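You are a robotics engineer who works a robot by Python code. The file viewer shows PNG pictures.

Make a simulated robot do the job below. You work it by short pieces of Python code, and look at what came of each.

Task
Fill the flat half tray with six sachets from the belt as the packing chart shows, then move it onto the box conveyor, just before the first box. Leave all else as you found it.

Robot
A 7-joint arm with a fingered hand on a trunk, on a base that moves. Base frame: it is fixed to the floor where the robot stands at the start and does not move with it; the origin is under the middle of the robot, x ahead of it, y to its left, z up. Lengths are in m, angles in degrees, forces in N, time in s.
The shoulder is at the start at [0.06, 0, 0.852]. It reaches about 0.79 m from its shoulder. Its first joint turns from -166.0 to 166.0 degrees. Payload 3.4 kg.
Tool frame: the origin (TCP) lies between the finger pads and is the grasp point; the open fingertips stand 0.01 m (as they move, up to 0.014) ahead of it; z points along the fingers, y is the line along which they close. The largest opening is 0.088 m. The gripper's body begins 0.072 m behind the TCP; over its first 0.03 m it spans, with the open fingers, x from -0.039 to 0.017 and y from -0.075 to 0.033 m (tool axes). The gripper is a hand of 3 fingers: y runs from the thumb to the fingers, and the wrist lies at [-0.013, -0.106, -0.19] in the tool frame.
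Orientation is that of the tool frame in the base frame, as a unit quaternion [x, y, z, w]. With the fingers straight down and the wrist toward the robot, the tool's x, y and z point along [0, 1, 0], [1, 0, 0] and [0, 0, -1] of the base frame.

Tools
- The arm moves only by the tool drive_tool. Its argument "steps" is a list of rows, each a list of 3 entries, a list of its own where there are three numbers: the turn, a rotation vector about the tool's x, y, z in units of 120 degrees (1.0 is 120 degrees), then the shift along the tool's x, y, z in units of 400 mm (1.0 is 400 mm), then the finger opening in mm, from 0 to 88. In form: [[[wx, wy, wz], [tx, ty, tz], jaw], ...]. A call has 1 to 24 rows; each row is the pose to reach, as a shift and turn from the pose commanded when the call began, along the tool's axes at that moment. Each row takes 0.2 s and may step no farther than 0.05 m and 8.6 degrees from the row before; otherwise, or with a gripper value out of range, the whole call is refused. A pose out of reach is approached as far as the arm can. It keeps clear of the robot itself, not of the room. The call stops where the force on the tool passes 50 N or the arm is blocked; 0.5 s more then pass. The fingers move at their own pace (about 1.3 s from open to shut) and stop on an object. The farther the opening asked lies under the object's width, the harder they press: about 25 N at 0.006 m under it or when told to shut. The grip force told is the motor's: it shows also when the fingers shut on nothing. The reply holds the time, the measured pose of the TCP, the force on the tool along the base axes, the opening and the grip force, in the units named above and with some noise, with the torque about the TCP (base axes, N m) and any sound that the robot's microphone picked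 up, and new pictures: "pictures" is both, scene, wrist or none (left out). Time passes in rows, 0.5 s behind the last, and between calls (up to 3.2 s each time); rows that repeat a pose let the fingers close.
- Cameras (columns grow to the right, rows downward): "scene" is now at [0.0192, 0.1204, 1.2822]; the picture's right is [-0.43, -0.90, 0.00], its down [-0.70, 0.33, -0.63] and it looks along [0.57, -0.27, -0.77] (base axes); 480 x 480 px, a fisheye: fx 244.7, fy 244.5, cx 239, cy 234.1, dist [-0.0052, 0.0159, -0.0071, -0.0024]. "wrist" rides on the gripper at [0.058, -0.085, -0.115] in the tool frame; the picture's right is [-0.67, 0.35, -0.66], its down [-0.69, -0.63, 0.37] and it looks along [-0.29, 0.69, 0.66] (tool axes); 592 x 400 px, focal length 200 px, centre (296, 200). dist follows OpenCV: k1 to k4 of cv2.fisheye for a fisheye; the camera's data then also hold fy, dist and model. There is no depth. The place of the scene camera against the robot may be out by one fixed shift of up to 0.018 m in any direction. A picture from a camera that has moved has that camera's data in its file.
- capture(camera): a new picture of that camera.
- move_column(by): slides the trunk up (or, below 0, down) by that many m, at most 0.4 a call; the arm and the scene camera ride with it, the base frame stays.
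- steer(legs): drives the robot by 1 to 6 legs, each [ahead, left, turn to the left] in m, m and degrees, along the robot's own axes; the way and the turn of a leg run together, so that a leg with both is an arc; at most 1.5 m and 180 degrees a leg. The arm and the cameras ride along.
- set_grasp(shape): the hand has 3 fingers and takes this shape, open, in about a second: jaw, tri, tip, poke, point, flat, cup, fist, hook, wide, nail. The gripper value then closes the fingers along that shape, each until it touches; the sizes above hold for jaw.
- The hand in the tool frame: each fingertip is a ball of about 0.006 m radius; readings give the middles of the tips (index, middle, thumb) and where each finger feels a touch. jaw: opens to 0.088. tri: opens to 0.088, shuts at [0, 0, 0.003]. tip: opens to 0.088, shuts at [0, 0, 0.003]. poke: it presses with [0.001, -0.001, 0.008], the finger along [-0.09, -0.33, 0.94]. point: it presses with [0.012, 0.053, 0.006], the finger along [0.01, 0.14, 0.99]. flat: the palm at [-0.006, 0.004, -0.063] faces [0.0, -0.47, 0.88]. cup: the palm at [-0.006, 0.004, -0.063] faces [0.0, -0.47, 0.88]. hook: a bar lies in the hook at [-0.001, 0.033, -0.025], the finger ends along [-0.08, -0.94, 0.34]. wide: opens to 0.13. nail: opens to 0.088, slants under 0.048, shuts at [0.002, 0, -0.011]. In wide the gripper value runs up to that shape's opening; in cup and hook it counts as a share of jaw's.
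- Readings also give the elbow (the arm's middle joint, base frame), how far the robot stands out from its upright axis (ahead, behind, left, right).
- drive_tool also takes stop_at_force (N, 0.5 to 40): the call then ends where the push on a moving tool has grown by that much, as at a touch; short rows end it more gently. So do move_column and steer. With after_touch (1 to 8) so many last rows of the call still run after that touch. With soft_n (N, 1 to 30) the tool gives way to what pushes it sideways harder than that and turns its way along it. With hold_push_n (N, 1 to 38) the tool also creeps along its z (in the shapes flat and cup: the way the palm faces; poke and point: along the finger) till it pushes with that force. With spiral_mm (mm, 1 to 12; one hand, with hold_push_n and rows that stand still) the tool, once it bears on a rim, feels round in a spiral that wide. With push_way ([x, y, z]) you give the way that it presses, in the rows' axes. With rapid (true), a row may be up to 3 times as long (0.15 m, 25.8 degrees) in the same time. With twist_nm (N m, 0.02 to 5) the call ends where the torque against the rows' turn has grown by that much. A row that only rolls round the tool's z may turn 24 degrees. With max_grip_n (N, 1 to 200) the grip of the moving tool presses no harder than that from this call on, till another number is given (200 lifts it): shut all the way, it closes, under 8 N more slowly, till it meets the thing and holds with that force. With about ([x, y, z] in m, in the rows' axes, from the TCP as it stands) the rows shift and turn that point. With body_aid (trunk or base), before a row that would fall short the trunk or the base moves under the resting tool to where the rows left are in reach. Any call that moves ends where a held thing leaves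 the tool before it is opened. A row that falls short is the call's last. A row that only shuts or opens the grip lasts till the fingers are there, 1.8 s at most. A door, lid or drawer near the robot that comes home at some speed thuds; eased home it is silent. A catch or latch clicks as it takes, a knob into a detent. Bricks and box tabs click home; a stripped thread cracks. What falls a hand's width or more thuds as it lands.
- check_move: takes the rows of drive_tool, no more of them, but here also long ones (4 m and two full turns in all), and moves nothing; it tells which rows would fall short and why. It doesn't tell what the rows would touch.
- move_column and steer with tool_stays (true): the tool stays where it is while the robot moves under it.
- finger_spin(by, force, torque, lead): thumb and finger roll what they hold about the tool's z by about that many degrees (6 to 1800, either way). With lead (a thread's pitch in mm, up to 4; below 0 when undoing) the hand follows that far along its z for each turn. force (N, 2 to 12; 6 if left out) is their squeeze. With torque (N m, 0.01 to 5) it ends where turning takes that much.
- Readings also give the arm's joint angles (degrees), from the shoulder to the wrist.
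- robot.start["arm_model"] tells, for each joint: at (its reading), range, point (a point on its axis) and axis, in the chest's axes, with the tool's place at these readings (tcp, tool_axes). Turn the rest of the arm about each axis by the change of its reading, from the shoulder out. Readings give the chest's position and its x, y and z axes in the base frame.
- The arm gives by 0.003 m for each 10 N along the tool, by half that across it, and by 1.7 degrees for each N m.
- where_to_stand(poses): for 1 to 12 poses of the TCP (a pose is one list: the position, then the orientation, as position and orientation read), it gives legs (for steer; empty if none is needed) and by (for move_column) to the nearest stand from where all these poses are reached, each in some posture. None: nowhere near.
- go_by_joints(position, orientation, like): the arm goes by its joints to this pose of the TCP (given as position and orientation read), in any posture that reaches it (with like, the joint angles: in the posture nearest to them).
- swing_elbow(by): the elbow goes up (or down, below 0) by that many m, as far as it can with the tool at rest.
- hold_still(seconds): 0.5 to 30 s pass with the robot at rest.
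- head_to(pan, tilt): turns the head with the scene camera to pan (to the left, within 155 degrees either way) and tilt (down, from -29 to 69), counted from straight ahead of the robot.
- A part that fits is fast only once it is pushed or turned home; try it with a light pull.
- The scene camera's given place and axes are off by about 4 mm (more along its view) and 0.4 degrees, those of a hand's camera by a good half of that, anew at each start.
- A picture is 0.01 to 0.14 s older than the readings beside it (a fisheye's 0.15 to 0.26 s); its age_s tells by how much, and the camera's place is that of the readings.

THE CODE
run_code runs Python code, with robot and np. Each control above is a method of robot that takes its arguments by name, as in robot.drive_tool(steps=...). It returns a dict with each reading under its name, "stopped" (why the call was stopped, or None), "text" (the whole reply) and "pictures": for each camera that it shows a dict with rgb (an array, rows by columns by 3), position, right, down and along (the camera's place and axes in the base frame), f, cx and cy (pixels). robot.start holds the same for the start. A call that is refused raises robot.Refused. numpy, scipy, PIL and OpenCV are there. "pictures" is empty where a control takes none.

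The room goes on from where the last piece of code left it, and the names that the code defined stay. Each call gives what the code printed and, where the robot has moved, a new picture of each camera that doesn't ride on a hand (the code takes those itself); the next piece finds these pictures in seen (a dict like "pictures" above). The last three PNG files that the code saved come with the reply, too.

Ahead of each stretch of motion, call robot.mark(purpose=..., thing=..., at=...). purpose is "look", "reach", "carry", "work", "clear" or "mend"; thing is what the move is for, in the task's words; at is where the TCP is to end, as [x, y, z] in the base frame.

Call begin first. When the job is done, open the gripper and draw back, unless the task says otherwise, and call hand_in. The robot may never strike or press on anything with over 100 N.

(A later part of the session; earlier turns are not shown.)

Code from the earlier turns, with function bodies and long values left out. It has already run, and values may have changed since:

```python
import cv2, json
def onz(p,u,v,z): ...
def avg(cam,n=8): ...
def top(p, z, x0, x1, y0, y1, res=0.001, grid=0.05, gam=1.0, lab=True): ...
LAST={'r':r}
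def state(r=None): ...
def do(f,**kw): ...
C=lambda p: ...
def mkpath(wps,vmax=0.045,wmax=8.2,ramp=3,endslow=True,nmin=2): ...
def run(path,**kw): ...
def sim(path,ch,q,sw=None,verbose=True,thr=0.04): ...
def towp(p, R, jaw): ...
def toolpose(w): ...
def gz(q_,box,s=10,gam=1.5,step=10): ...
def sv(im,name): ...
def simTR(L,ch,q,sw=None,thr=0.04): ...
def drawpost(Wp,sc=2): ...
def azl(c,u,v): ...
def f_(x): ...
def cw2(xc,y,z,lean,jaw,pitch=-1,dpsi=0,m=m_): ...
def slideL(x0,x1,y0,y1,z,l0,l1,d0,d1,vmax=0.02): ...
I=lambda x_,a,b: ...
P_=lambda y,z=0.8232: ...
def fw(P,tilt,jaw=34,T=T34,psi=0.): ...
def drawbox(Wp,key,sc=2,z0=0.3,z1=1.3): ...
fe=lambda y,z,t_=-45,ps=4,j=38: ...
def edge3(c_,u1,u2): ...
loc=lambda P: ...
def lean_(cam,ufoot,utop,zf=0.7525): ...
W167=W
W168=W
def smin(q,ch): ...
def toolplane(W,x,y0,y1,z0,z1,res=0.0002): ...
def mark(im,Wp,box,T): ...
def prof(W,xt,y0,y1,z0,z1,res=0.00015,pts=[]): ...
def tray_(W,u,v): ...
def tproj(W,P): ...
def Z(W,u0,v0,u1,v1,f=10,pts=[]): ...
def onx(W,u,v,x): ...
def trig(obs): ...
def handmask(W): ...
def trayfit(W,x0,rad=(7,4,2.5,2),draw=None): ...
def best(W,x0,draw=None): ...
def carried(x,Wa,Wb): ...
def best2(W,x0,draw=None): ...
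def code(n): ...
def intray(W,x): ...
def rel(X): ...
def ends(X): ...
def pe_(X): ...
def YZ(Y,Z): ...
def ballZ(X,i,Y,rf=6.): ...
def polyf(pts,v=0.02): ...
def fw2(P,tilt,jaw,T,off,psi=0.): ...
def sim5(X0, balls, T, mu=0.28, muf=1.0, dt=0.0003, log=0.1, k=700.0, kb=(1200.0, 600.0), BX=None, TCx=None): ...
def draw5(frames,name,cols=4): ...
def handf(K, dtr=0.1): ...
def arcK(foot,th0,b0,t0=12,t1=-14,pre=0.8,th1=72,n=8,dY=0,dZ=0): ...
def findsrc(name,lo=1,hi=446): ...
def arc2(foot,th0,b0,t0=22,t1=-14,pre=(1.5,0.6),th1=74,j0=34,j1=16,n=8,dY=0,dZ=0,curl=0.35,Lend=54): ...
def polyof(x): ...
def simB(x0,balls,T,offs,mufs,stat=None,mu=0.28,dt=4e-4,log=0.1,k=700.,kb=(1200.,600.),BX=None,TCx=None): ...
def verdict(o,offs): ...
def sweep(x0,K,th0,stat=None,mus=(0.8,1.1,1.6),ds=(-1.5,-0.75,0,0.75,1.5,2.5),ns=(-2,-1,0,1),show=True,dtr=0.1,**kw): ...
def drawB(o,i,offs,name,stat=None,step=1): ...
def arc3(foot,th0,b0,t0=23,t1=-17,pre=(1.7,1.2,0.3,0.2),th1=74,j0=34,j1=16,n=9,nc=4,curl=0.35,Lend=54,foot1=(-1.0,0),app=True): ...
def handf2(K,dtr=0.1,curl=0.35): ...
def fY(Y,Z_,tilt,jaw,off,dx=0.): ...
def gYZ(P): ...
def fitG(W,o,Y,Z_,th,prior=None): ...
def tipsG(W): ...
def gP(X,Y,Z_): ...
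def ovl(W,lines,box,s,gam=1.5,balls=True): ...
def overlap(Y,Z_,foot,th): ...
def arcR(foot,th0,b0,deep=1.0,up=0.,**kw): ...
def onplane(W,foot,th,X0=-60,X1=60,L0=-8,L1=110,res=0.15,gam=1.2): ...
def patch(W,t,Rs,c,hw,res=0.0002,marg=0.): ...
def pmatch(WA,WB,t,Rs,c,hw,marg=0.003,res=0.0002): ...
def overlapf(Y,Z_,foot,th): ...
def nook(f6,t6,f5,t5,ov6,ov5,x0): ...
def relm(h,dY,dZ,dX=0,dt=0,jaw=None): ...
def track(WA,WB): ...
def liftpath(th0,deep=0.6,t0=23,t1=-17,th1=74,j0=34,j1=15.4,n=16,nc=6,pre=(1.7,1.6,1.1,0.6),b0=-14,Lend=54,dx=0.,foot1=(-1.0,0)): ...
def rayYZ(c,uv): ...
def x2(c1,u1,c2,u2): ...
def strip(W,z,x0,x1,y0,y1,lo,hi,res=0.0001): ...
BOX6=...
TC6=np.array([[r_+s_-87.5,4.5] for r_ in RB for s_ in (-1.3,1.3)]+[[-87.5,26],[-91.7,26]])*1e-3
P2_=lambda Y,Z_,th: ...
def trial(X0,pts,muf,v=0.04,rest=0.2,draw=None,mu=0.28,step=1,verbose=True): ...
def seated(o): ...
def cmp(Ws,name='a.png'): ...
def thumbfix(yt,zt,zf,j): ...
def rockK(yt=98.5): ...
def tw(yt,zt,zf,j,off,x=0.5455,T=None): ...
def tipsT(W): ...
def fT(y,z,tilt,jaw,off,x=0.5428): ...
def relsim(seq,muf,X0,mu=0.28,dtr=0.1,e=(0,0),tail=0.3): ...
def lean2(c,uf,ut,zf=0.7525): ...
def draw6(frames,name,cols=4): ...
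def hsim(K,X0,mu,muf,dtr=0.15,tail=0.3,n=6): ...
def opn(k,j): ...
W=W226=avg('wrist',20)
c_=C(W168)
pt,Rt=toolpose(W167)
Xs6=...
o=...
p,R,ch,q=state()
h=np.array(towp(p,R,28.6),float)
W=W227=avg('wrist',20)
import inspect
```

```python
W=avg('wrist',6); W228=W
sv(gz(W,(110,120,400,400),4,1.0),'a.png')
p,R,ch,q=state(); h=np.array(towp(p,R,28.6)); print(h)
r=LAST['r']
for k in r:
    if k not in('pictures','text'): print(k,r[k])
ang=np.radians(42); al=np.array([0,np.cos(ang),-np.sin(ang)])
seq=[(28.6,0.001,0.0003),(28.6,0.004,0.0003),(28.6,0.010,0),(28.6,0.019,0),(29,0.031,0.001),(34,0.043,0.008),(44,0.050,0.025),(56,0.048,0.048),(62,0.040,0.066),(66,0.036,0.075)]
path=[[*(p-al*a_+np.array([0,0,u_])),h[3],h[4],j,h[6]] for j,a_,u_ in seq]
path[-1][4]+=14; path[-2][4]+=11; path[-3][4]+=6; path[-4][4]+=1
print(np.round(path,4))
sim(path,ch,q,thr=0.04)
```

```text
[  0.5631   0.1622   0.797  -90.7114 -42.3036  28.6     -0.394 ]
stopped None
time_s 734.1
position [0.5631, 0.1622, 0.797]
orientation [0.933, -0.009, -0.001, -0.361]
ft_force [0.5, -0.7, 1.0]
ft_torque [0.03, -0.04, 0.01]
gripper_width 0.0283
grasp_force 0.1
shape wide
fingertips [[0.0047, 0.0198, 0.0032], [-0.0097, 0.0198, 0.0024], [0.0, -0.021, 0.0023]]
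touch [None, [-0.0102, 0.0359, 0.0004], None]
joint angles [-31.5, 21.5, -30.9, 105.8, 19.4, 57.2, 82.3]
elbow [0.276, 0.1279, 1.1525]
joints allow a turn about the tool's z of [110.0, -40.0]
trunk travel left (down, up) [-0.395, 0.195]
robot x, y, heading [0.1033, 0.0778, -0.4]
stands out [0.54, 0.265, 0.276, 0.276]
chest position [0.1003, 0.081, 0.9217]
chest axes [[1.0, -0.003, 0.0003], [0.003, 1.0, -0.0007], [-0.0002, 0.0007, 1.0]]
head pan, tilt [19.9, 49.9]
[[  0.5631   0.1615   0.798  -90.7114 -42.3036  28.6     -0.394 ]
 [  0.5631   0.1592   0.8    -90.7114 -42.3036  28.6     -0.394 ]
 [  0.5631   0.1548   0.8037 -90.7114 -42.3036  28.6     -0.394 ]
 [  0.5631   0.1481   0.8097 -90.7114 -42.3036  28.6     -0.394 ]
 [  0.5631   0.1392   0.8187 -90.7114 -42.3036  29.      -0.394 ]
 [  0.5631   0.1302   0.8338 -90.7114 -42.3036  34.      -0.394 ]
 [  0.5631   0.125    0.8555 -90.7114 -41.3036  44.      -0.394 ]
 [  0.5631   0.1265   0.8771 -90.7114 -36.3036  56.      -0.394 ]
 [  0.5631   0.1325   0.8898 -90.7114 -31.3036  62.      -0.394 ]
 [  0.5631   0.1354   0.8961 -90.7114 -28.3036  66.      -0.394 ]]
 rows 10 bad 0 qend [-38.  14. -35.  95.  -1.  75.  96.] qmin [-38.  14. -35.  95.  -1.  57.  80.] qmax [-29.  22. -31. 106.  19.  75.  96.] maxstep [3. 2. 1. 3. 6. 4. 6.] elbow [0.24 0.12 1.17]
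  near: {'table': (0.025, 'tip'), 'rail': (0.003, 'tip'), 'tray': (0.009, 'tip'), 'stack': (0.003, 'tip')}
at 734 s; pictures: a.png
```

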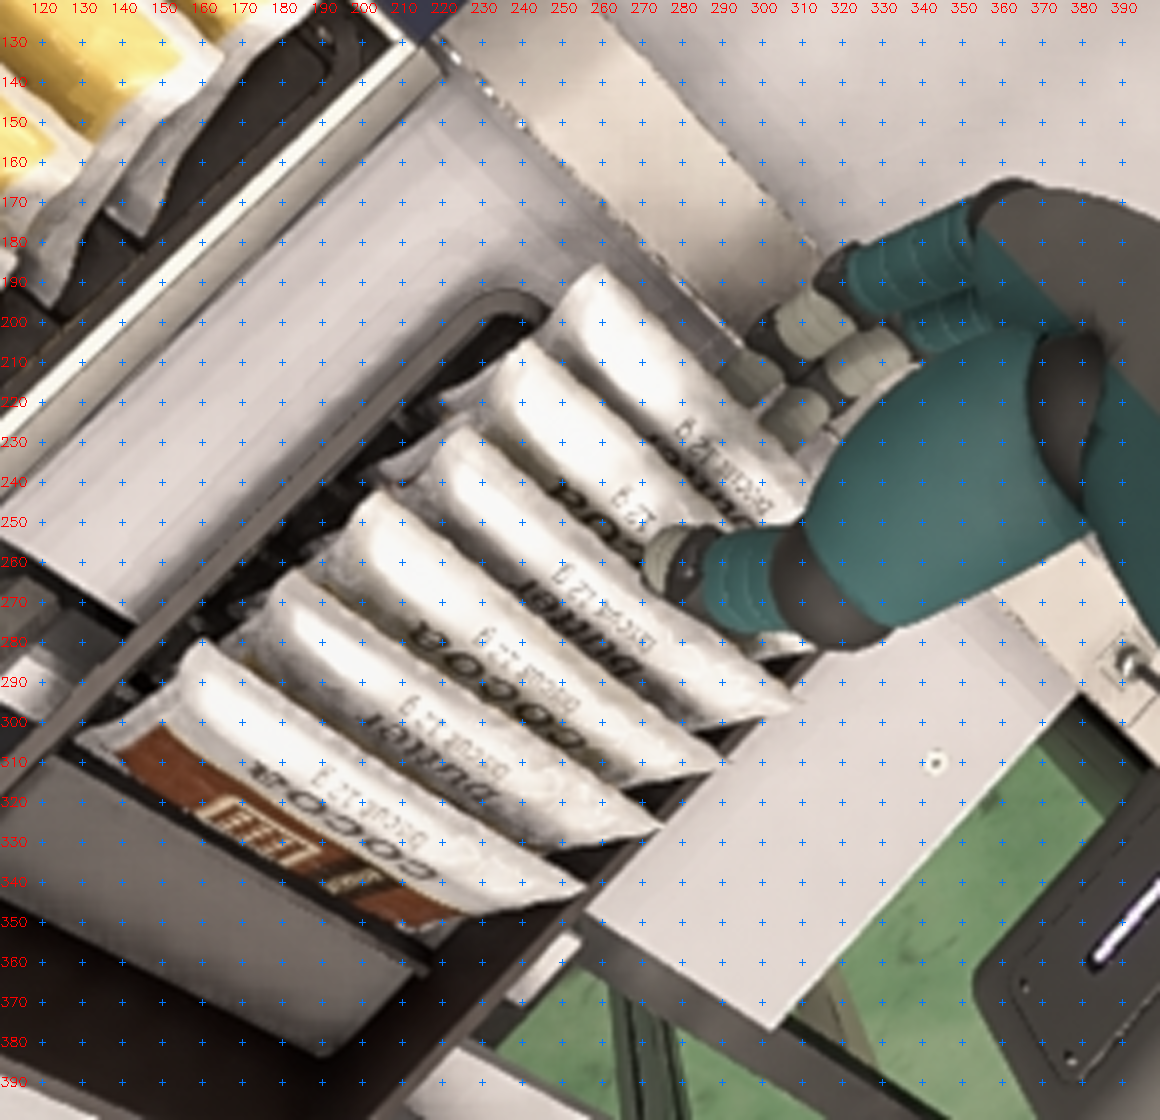

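```python
robot.mark(purpose='clear',thing='butter sachet (#1) in slot 1',at=[float(v_) for v_ in path[-1][:3]])
r=run(path); W=avg('wrist',6); W229=W
sv(gz(W,(110,150,360,400),4,1.0),'a.png')
sv(top(C(W),0.775,0.47,0.70,0.10,0.42,0.0003,0.02,gam=0.7),'b.png')
sv(strip(W,0.7565,0.595,0.622,0.15,0.31,5,150),'c.png')
```

```text
t 737.0 pos [0.5625, 0.133, 0.8968] q [0.969, -0.01, 0.002, -0.246] F [-0.5, 0.0, 1.1] w 0.0647 gf 0.1 stopped None
   joints [-37.9, 13.7, -34.0, 95.0, -0.8, 74.5, 95.6] elbow [0.2412, 0.1199, 1.1664] chest [0.1003, 0.081, 0.9217] base [0.1033, 0.0778, -0.4]
   >> joints allow a turn about the tool's z of: [60.0, -280.0]
at 737 s; pictures: scene, a.png, b.png, c.png
```

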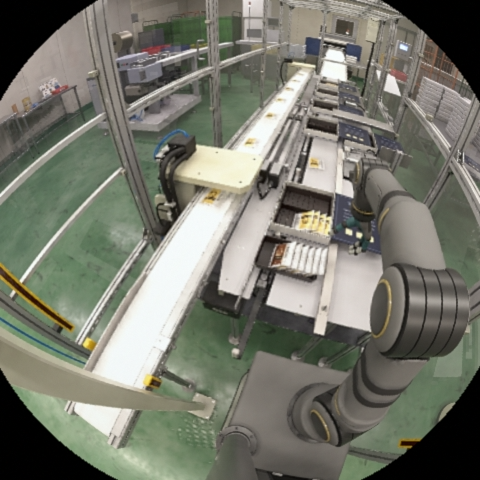

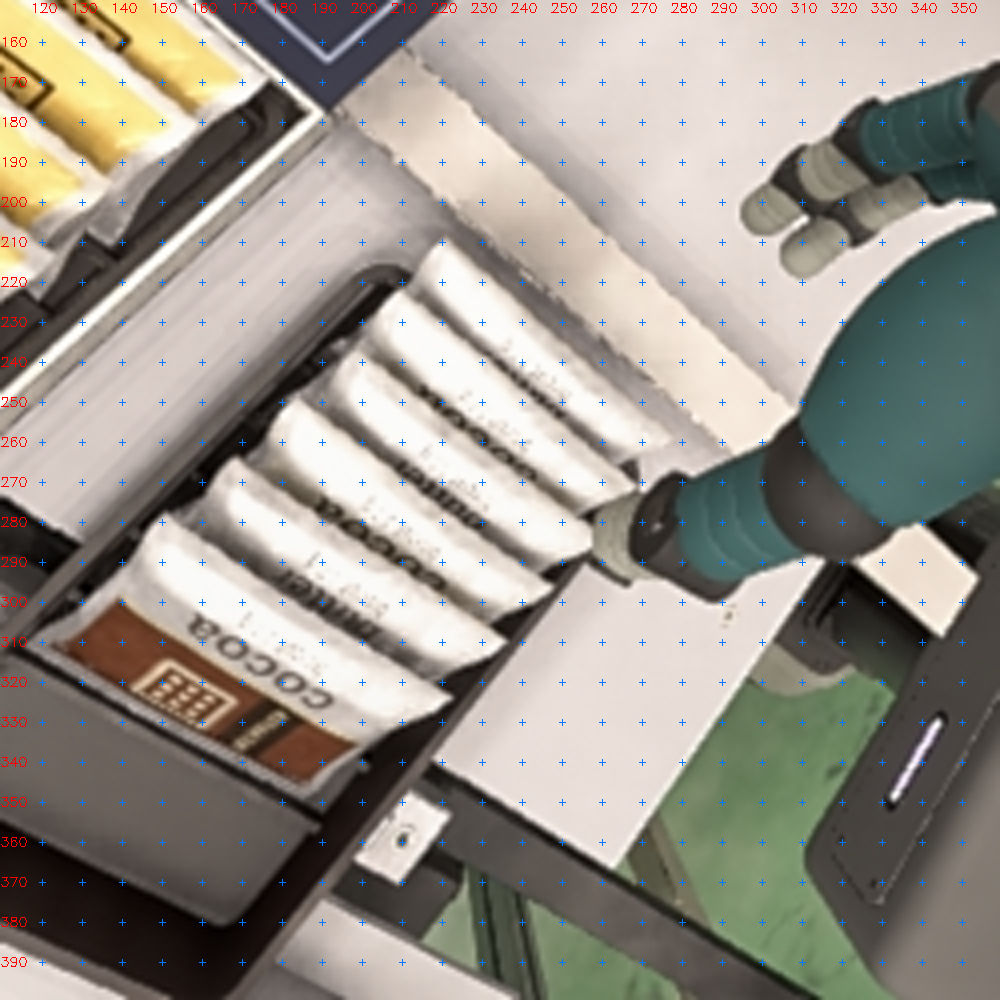

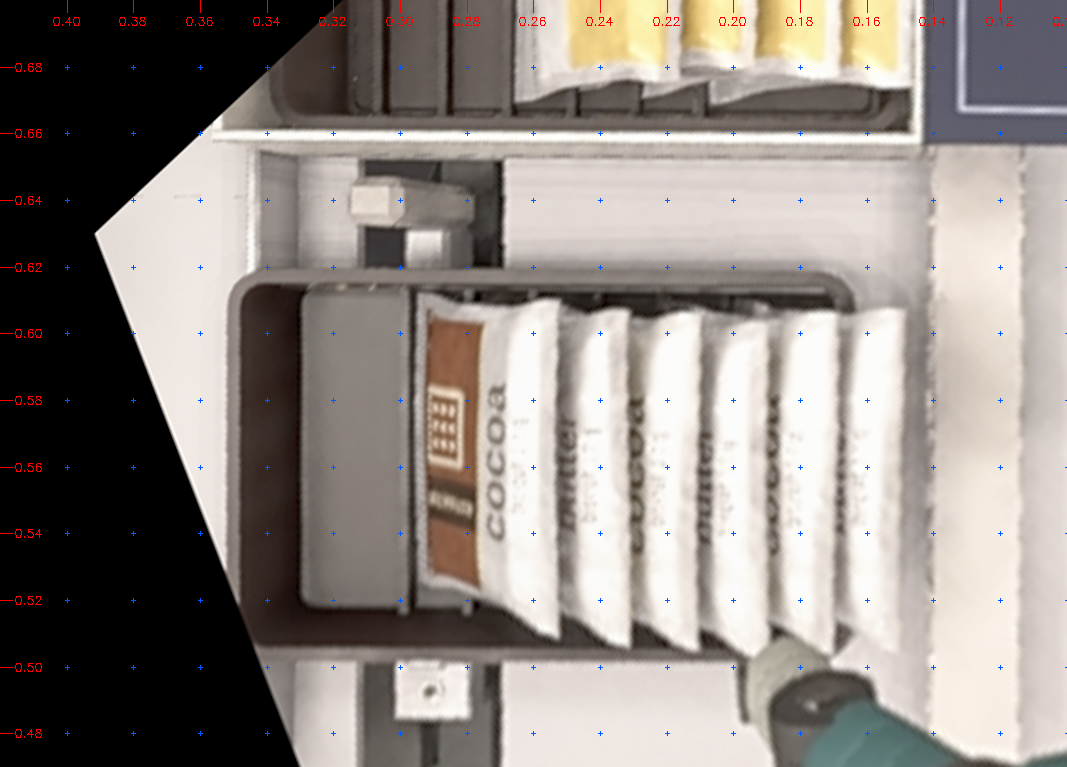

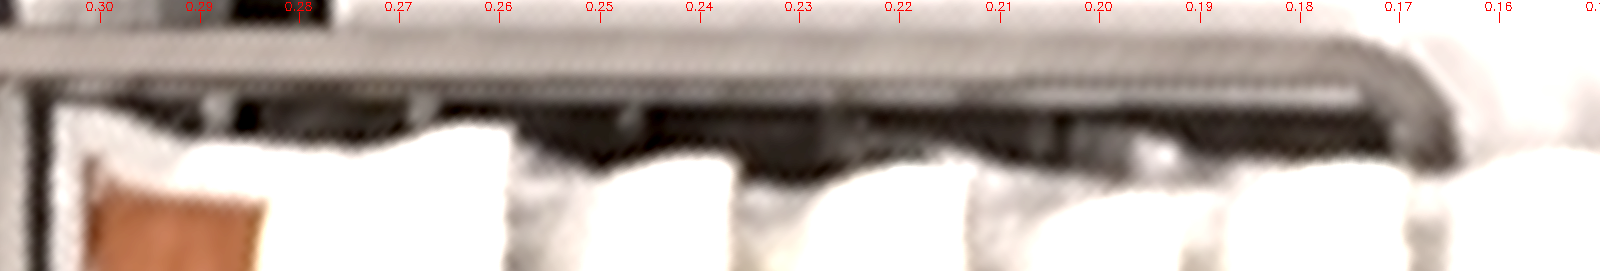

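```python
p,R,ch,q=state(); h=np.array(towp(p,R,66))
path2=mkpath([h,relm(h,-10,45,dX=-25,dt=4,jaw=80),relm(h,-25,80,dX=-75,dt=6,jaw=88)],vmax=0.035)
print(np.round(path2,3)); sim(path2,ch,q,thr=0.08)
S=avg('scene',8); S_end=S
from PIL import Image
a=robot.start['pictures']['scene']['rgb']
sv(np.hstack([cv2.resize(a,None,fx=1.6,fy=1.6,interpolation=cv2.INTER_CUBIC),cv2.resize(S['rgb'],None,fx=1.6,fy=1.6,interpolation=cv2.INTER_CUBIC)]),'a.png')
sv(gz(S,(230,130,400,340),6,1.0),'b.png')
```

```text
[[  0.559   0.131   0.906 -90.125 -27.623  68.966  -1.057]
 [  0.551   0.128   0.923 -90.125 -26.019  74.496  -1.057]
 [  0.534   0.122   0.946 -90.125 -24.233  80.979  -1.057]
 [  0.512   0.115   0.964 -90.125 -23.065  85.463  -1.057]
 [  0.496   0.11    0.973 -90.125 -22.601  87.406  -1.057]
 [  0.488   0.108   0.977 -90.125 -22.489  88.     -1.057]]
 rows 6 bad 0 qend [-43.  -7. -31. 101. -18.  89. 105.] qmin [-43.  -7. -34.  94. -18.  74.  96.] qmax [-38.  14. -31. 101.  -1.  89. 105.] maxstep [2. 6. 1. 2. 4. 4. 2.] elbow [0.17 0.07 1.18]
  near: {}
at 737 s; pictures: a.png, b.png
```

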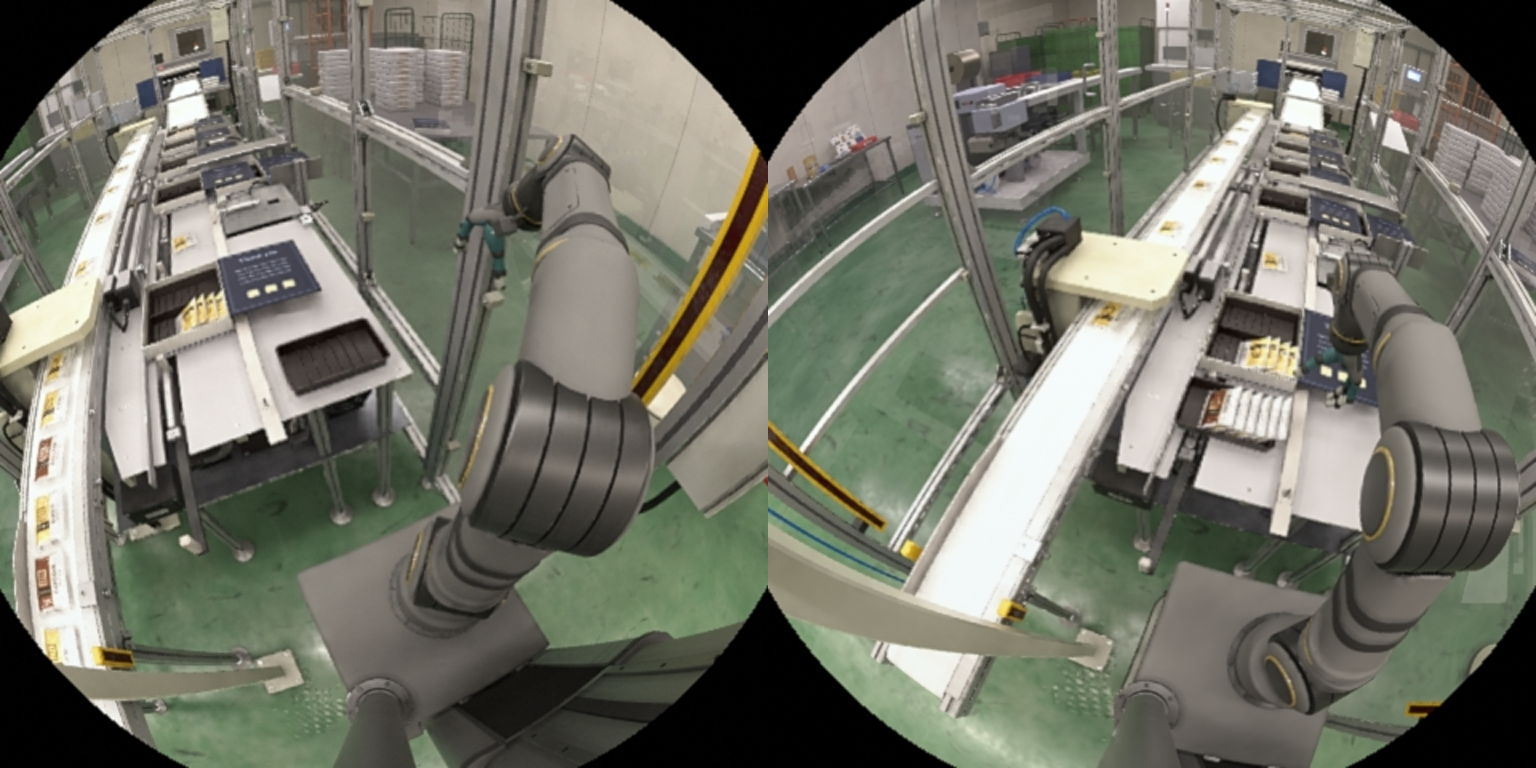

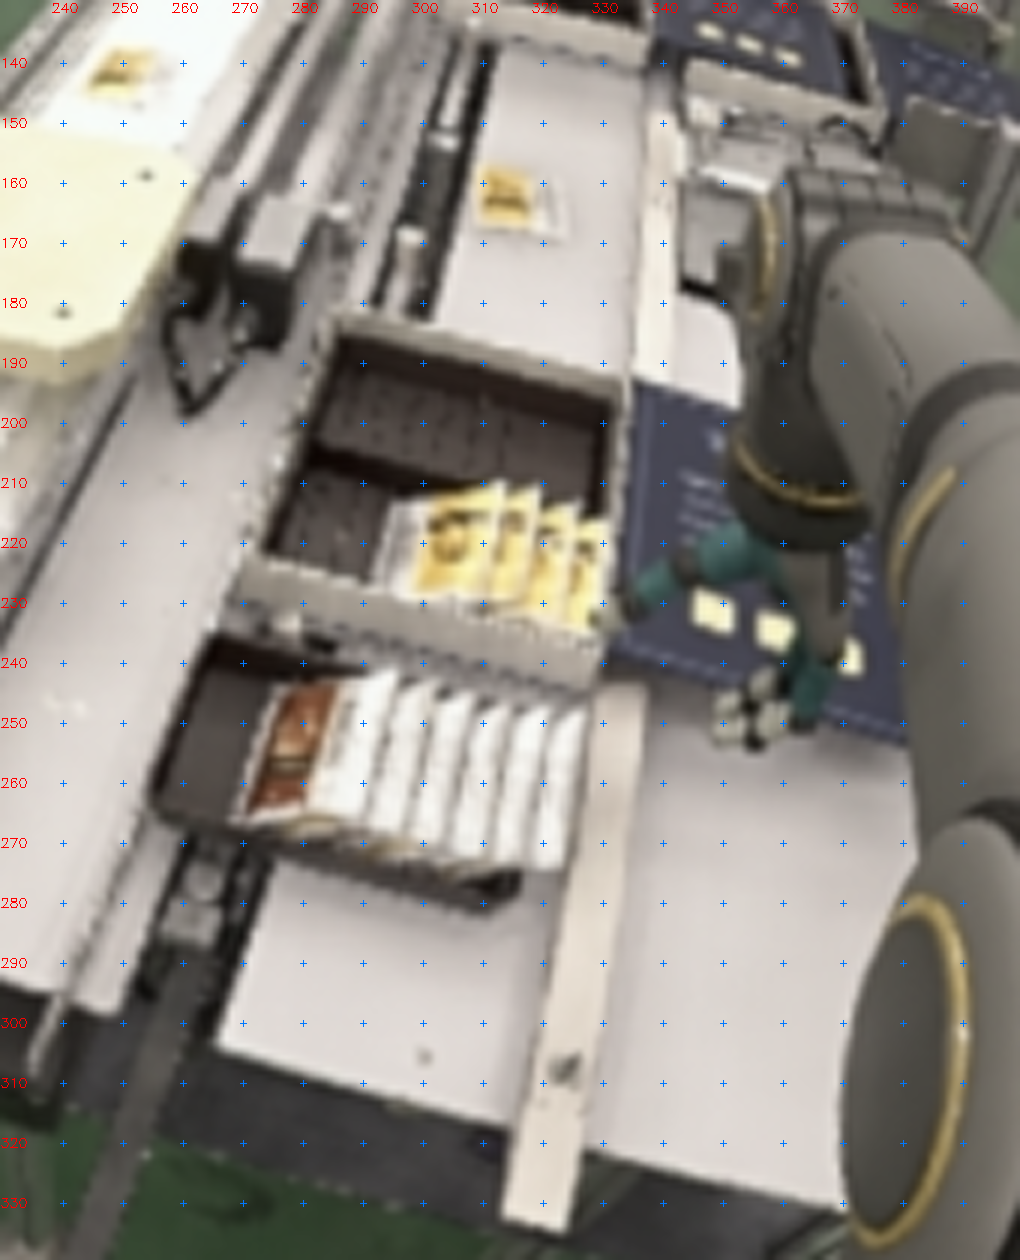

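```python
robot.mark(purpose='clear',thing='filled half tray on the box conveyor',at=[float(v_) for v_ in path2[-1][:3]])
r=run(path2); W=avg('wrist',8); W230=W
sv(top(C(W),0.775,0.45,0.72,0.10,0.40,0.0003,0.02,gam=0.8),'a.png')
S=avg('scene',8)
sv(np.hstack([gz(S_end,(250,220,345,300),8,1.0),gz(S,(250,220,345,300),8,1.0)]),'b.png')
print(r['touch'],r.get('sound'))
```

```text
t 738.9 pos [0.4868, 0.1078, 0.977] q [0.981, -0.01, 0.0, -0.193] F [0.1, -1.7, -0.5] w 0.0854 gf 0.1 stopped None
   joints [-43.6, -7.0, -30.9, 101.0, -17.9, 89.0, 104.7] elbow [0.1731, 0.0636, 1.184] chest [0.1001, 0.081, 0.9217] base [0.1033, 0.0778, -0.4]
   >> joints allow a turn about the tool's z of: [50.0, -240.0]
Traceback (most recent call last):
  File "code532", line 6, in <module>
    print(r['touch'],r.get('sound'))
          ~^^^^^^^^^
KeyError: 'touch'
at 739 s; pictures: scene, a.png, b.png
```

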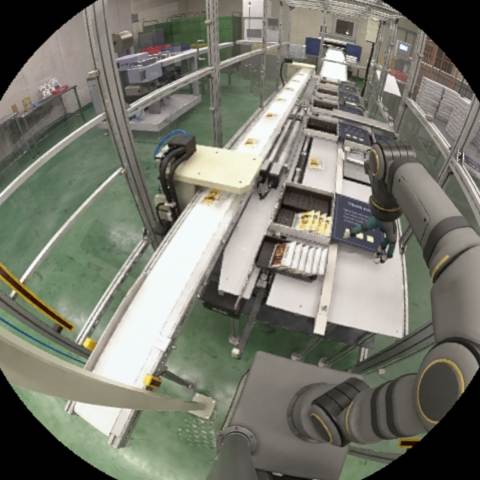

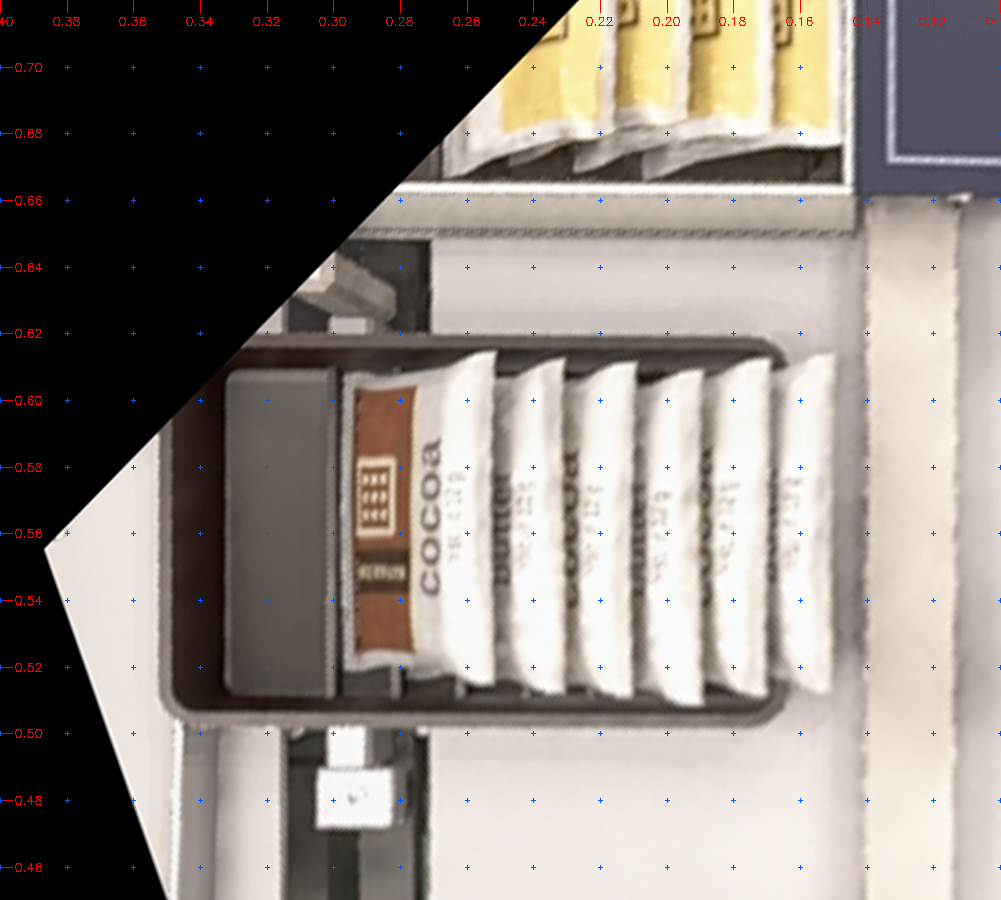

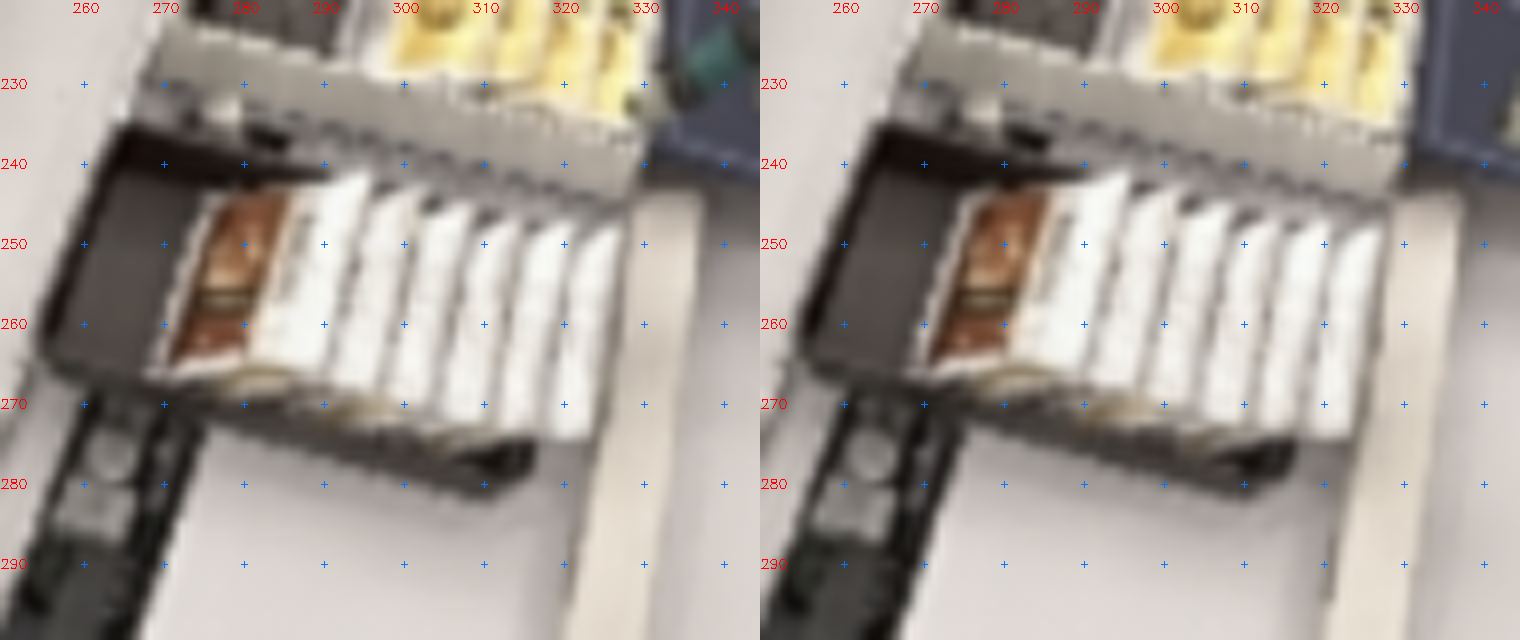

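Request:
hand_in()

```text
Handed in.
```

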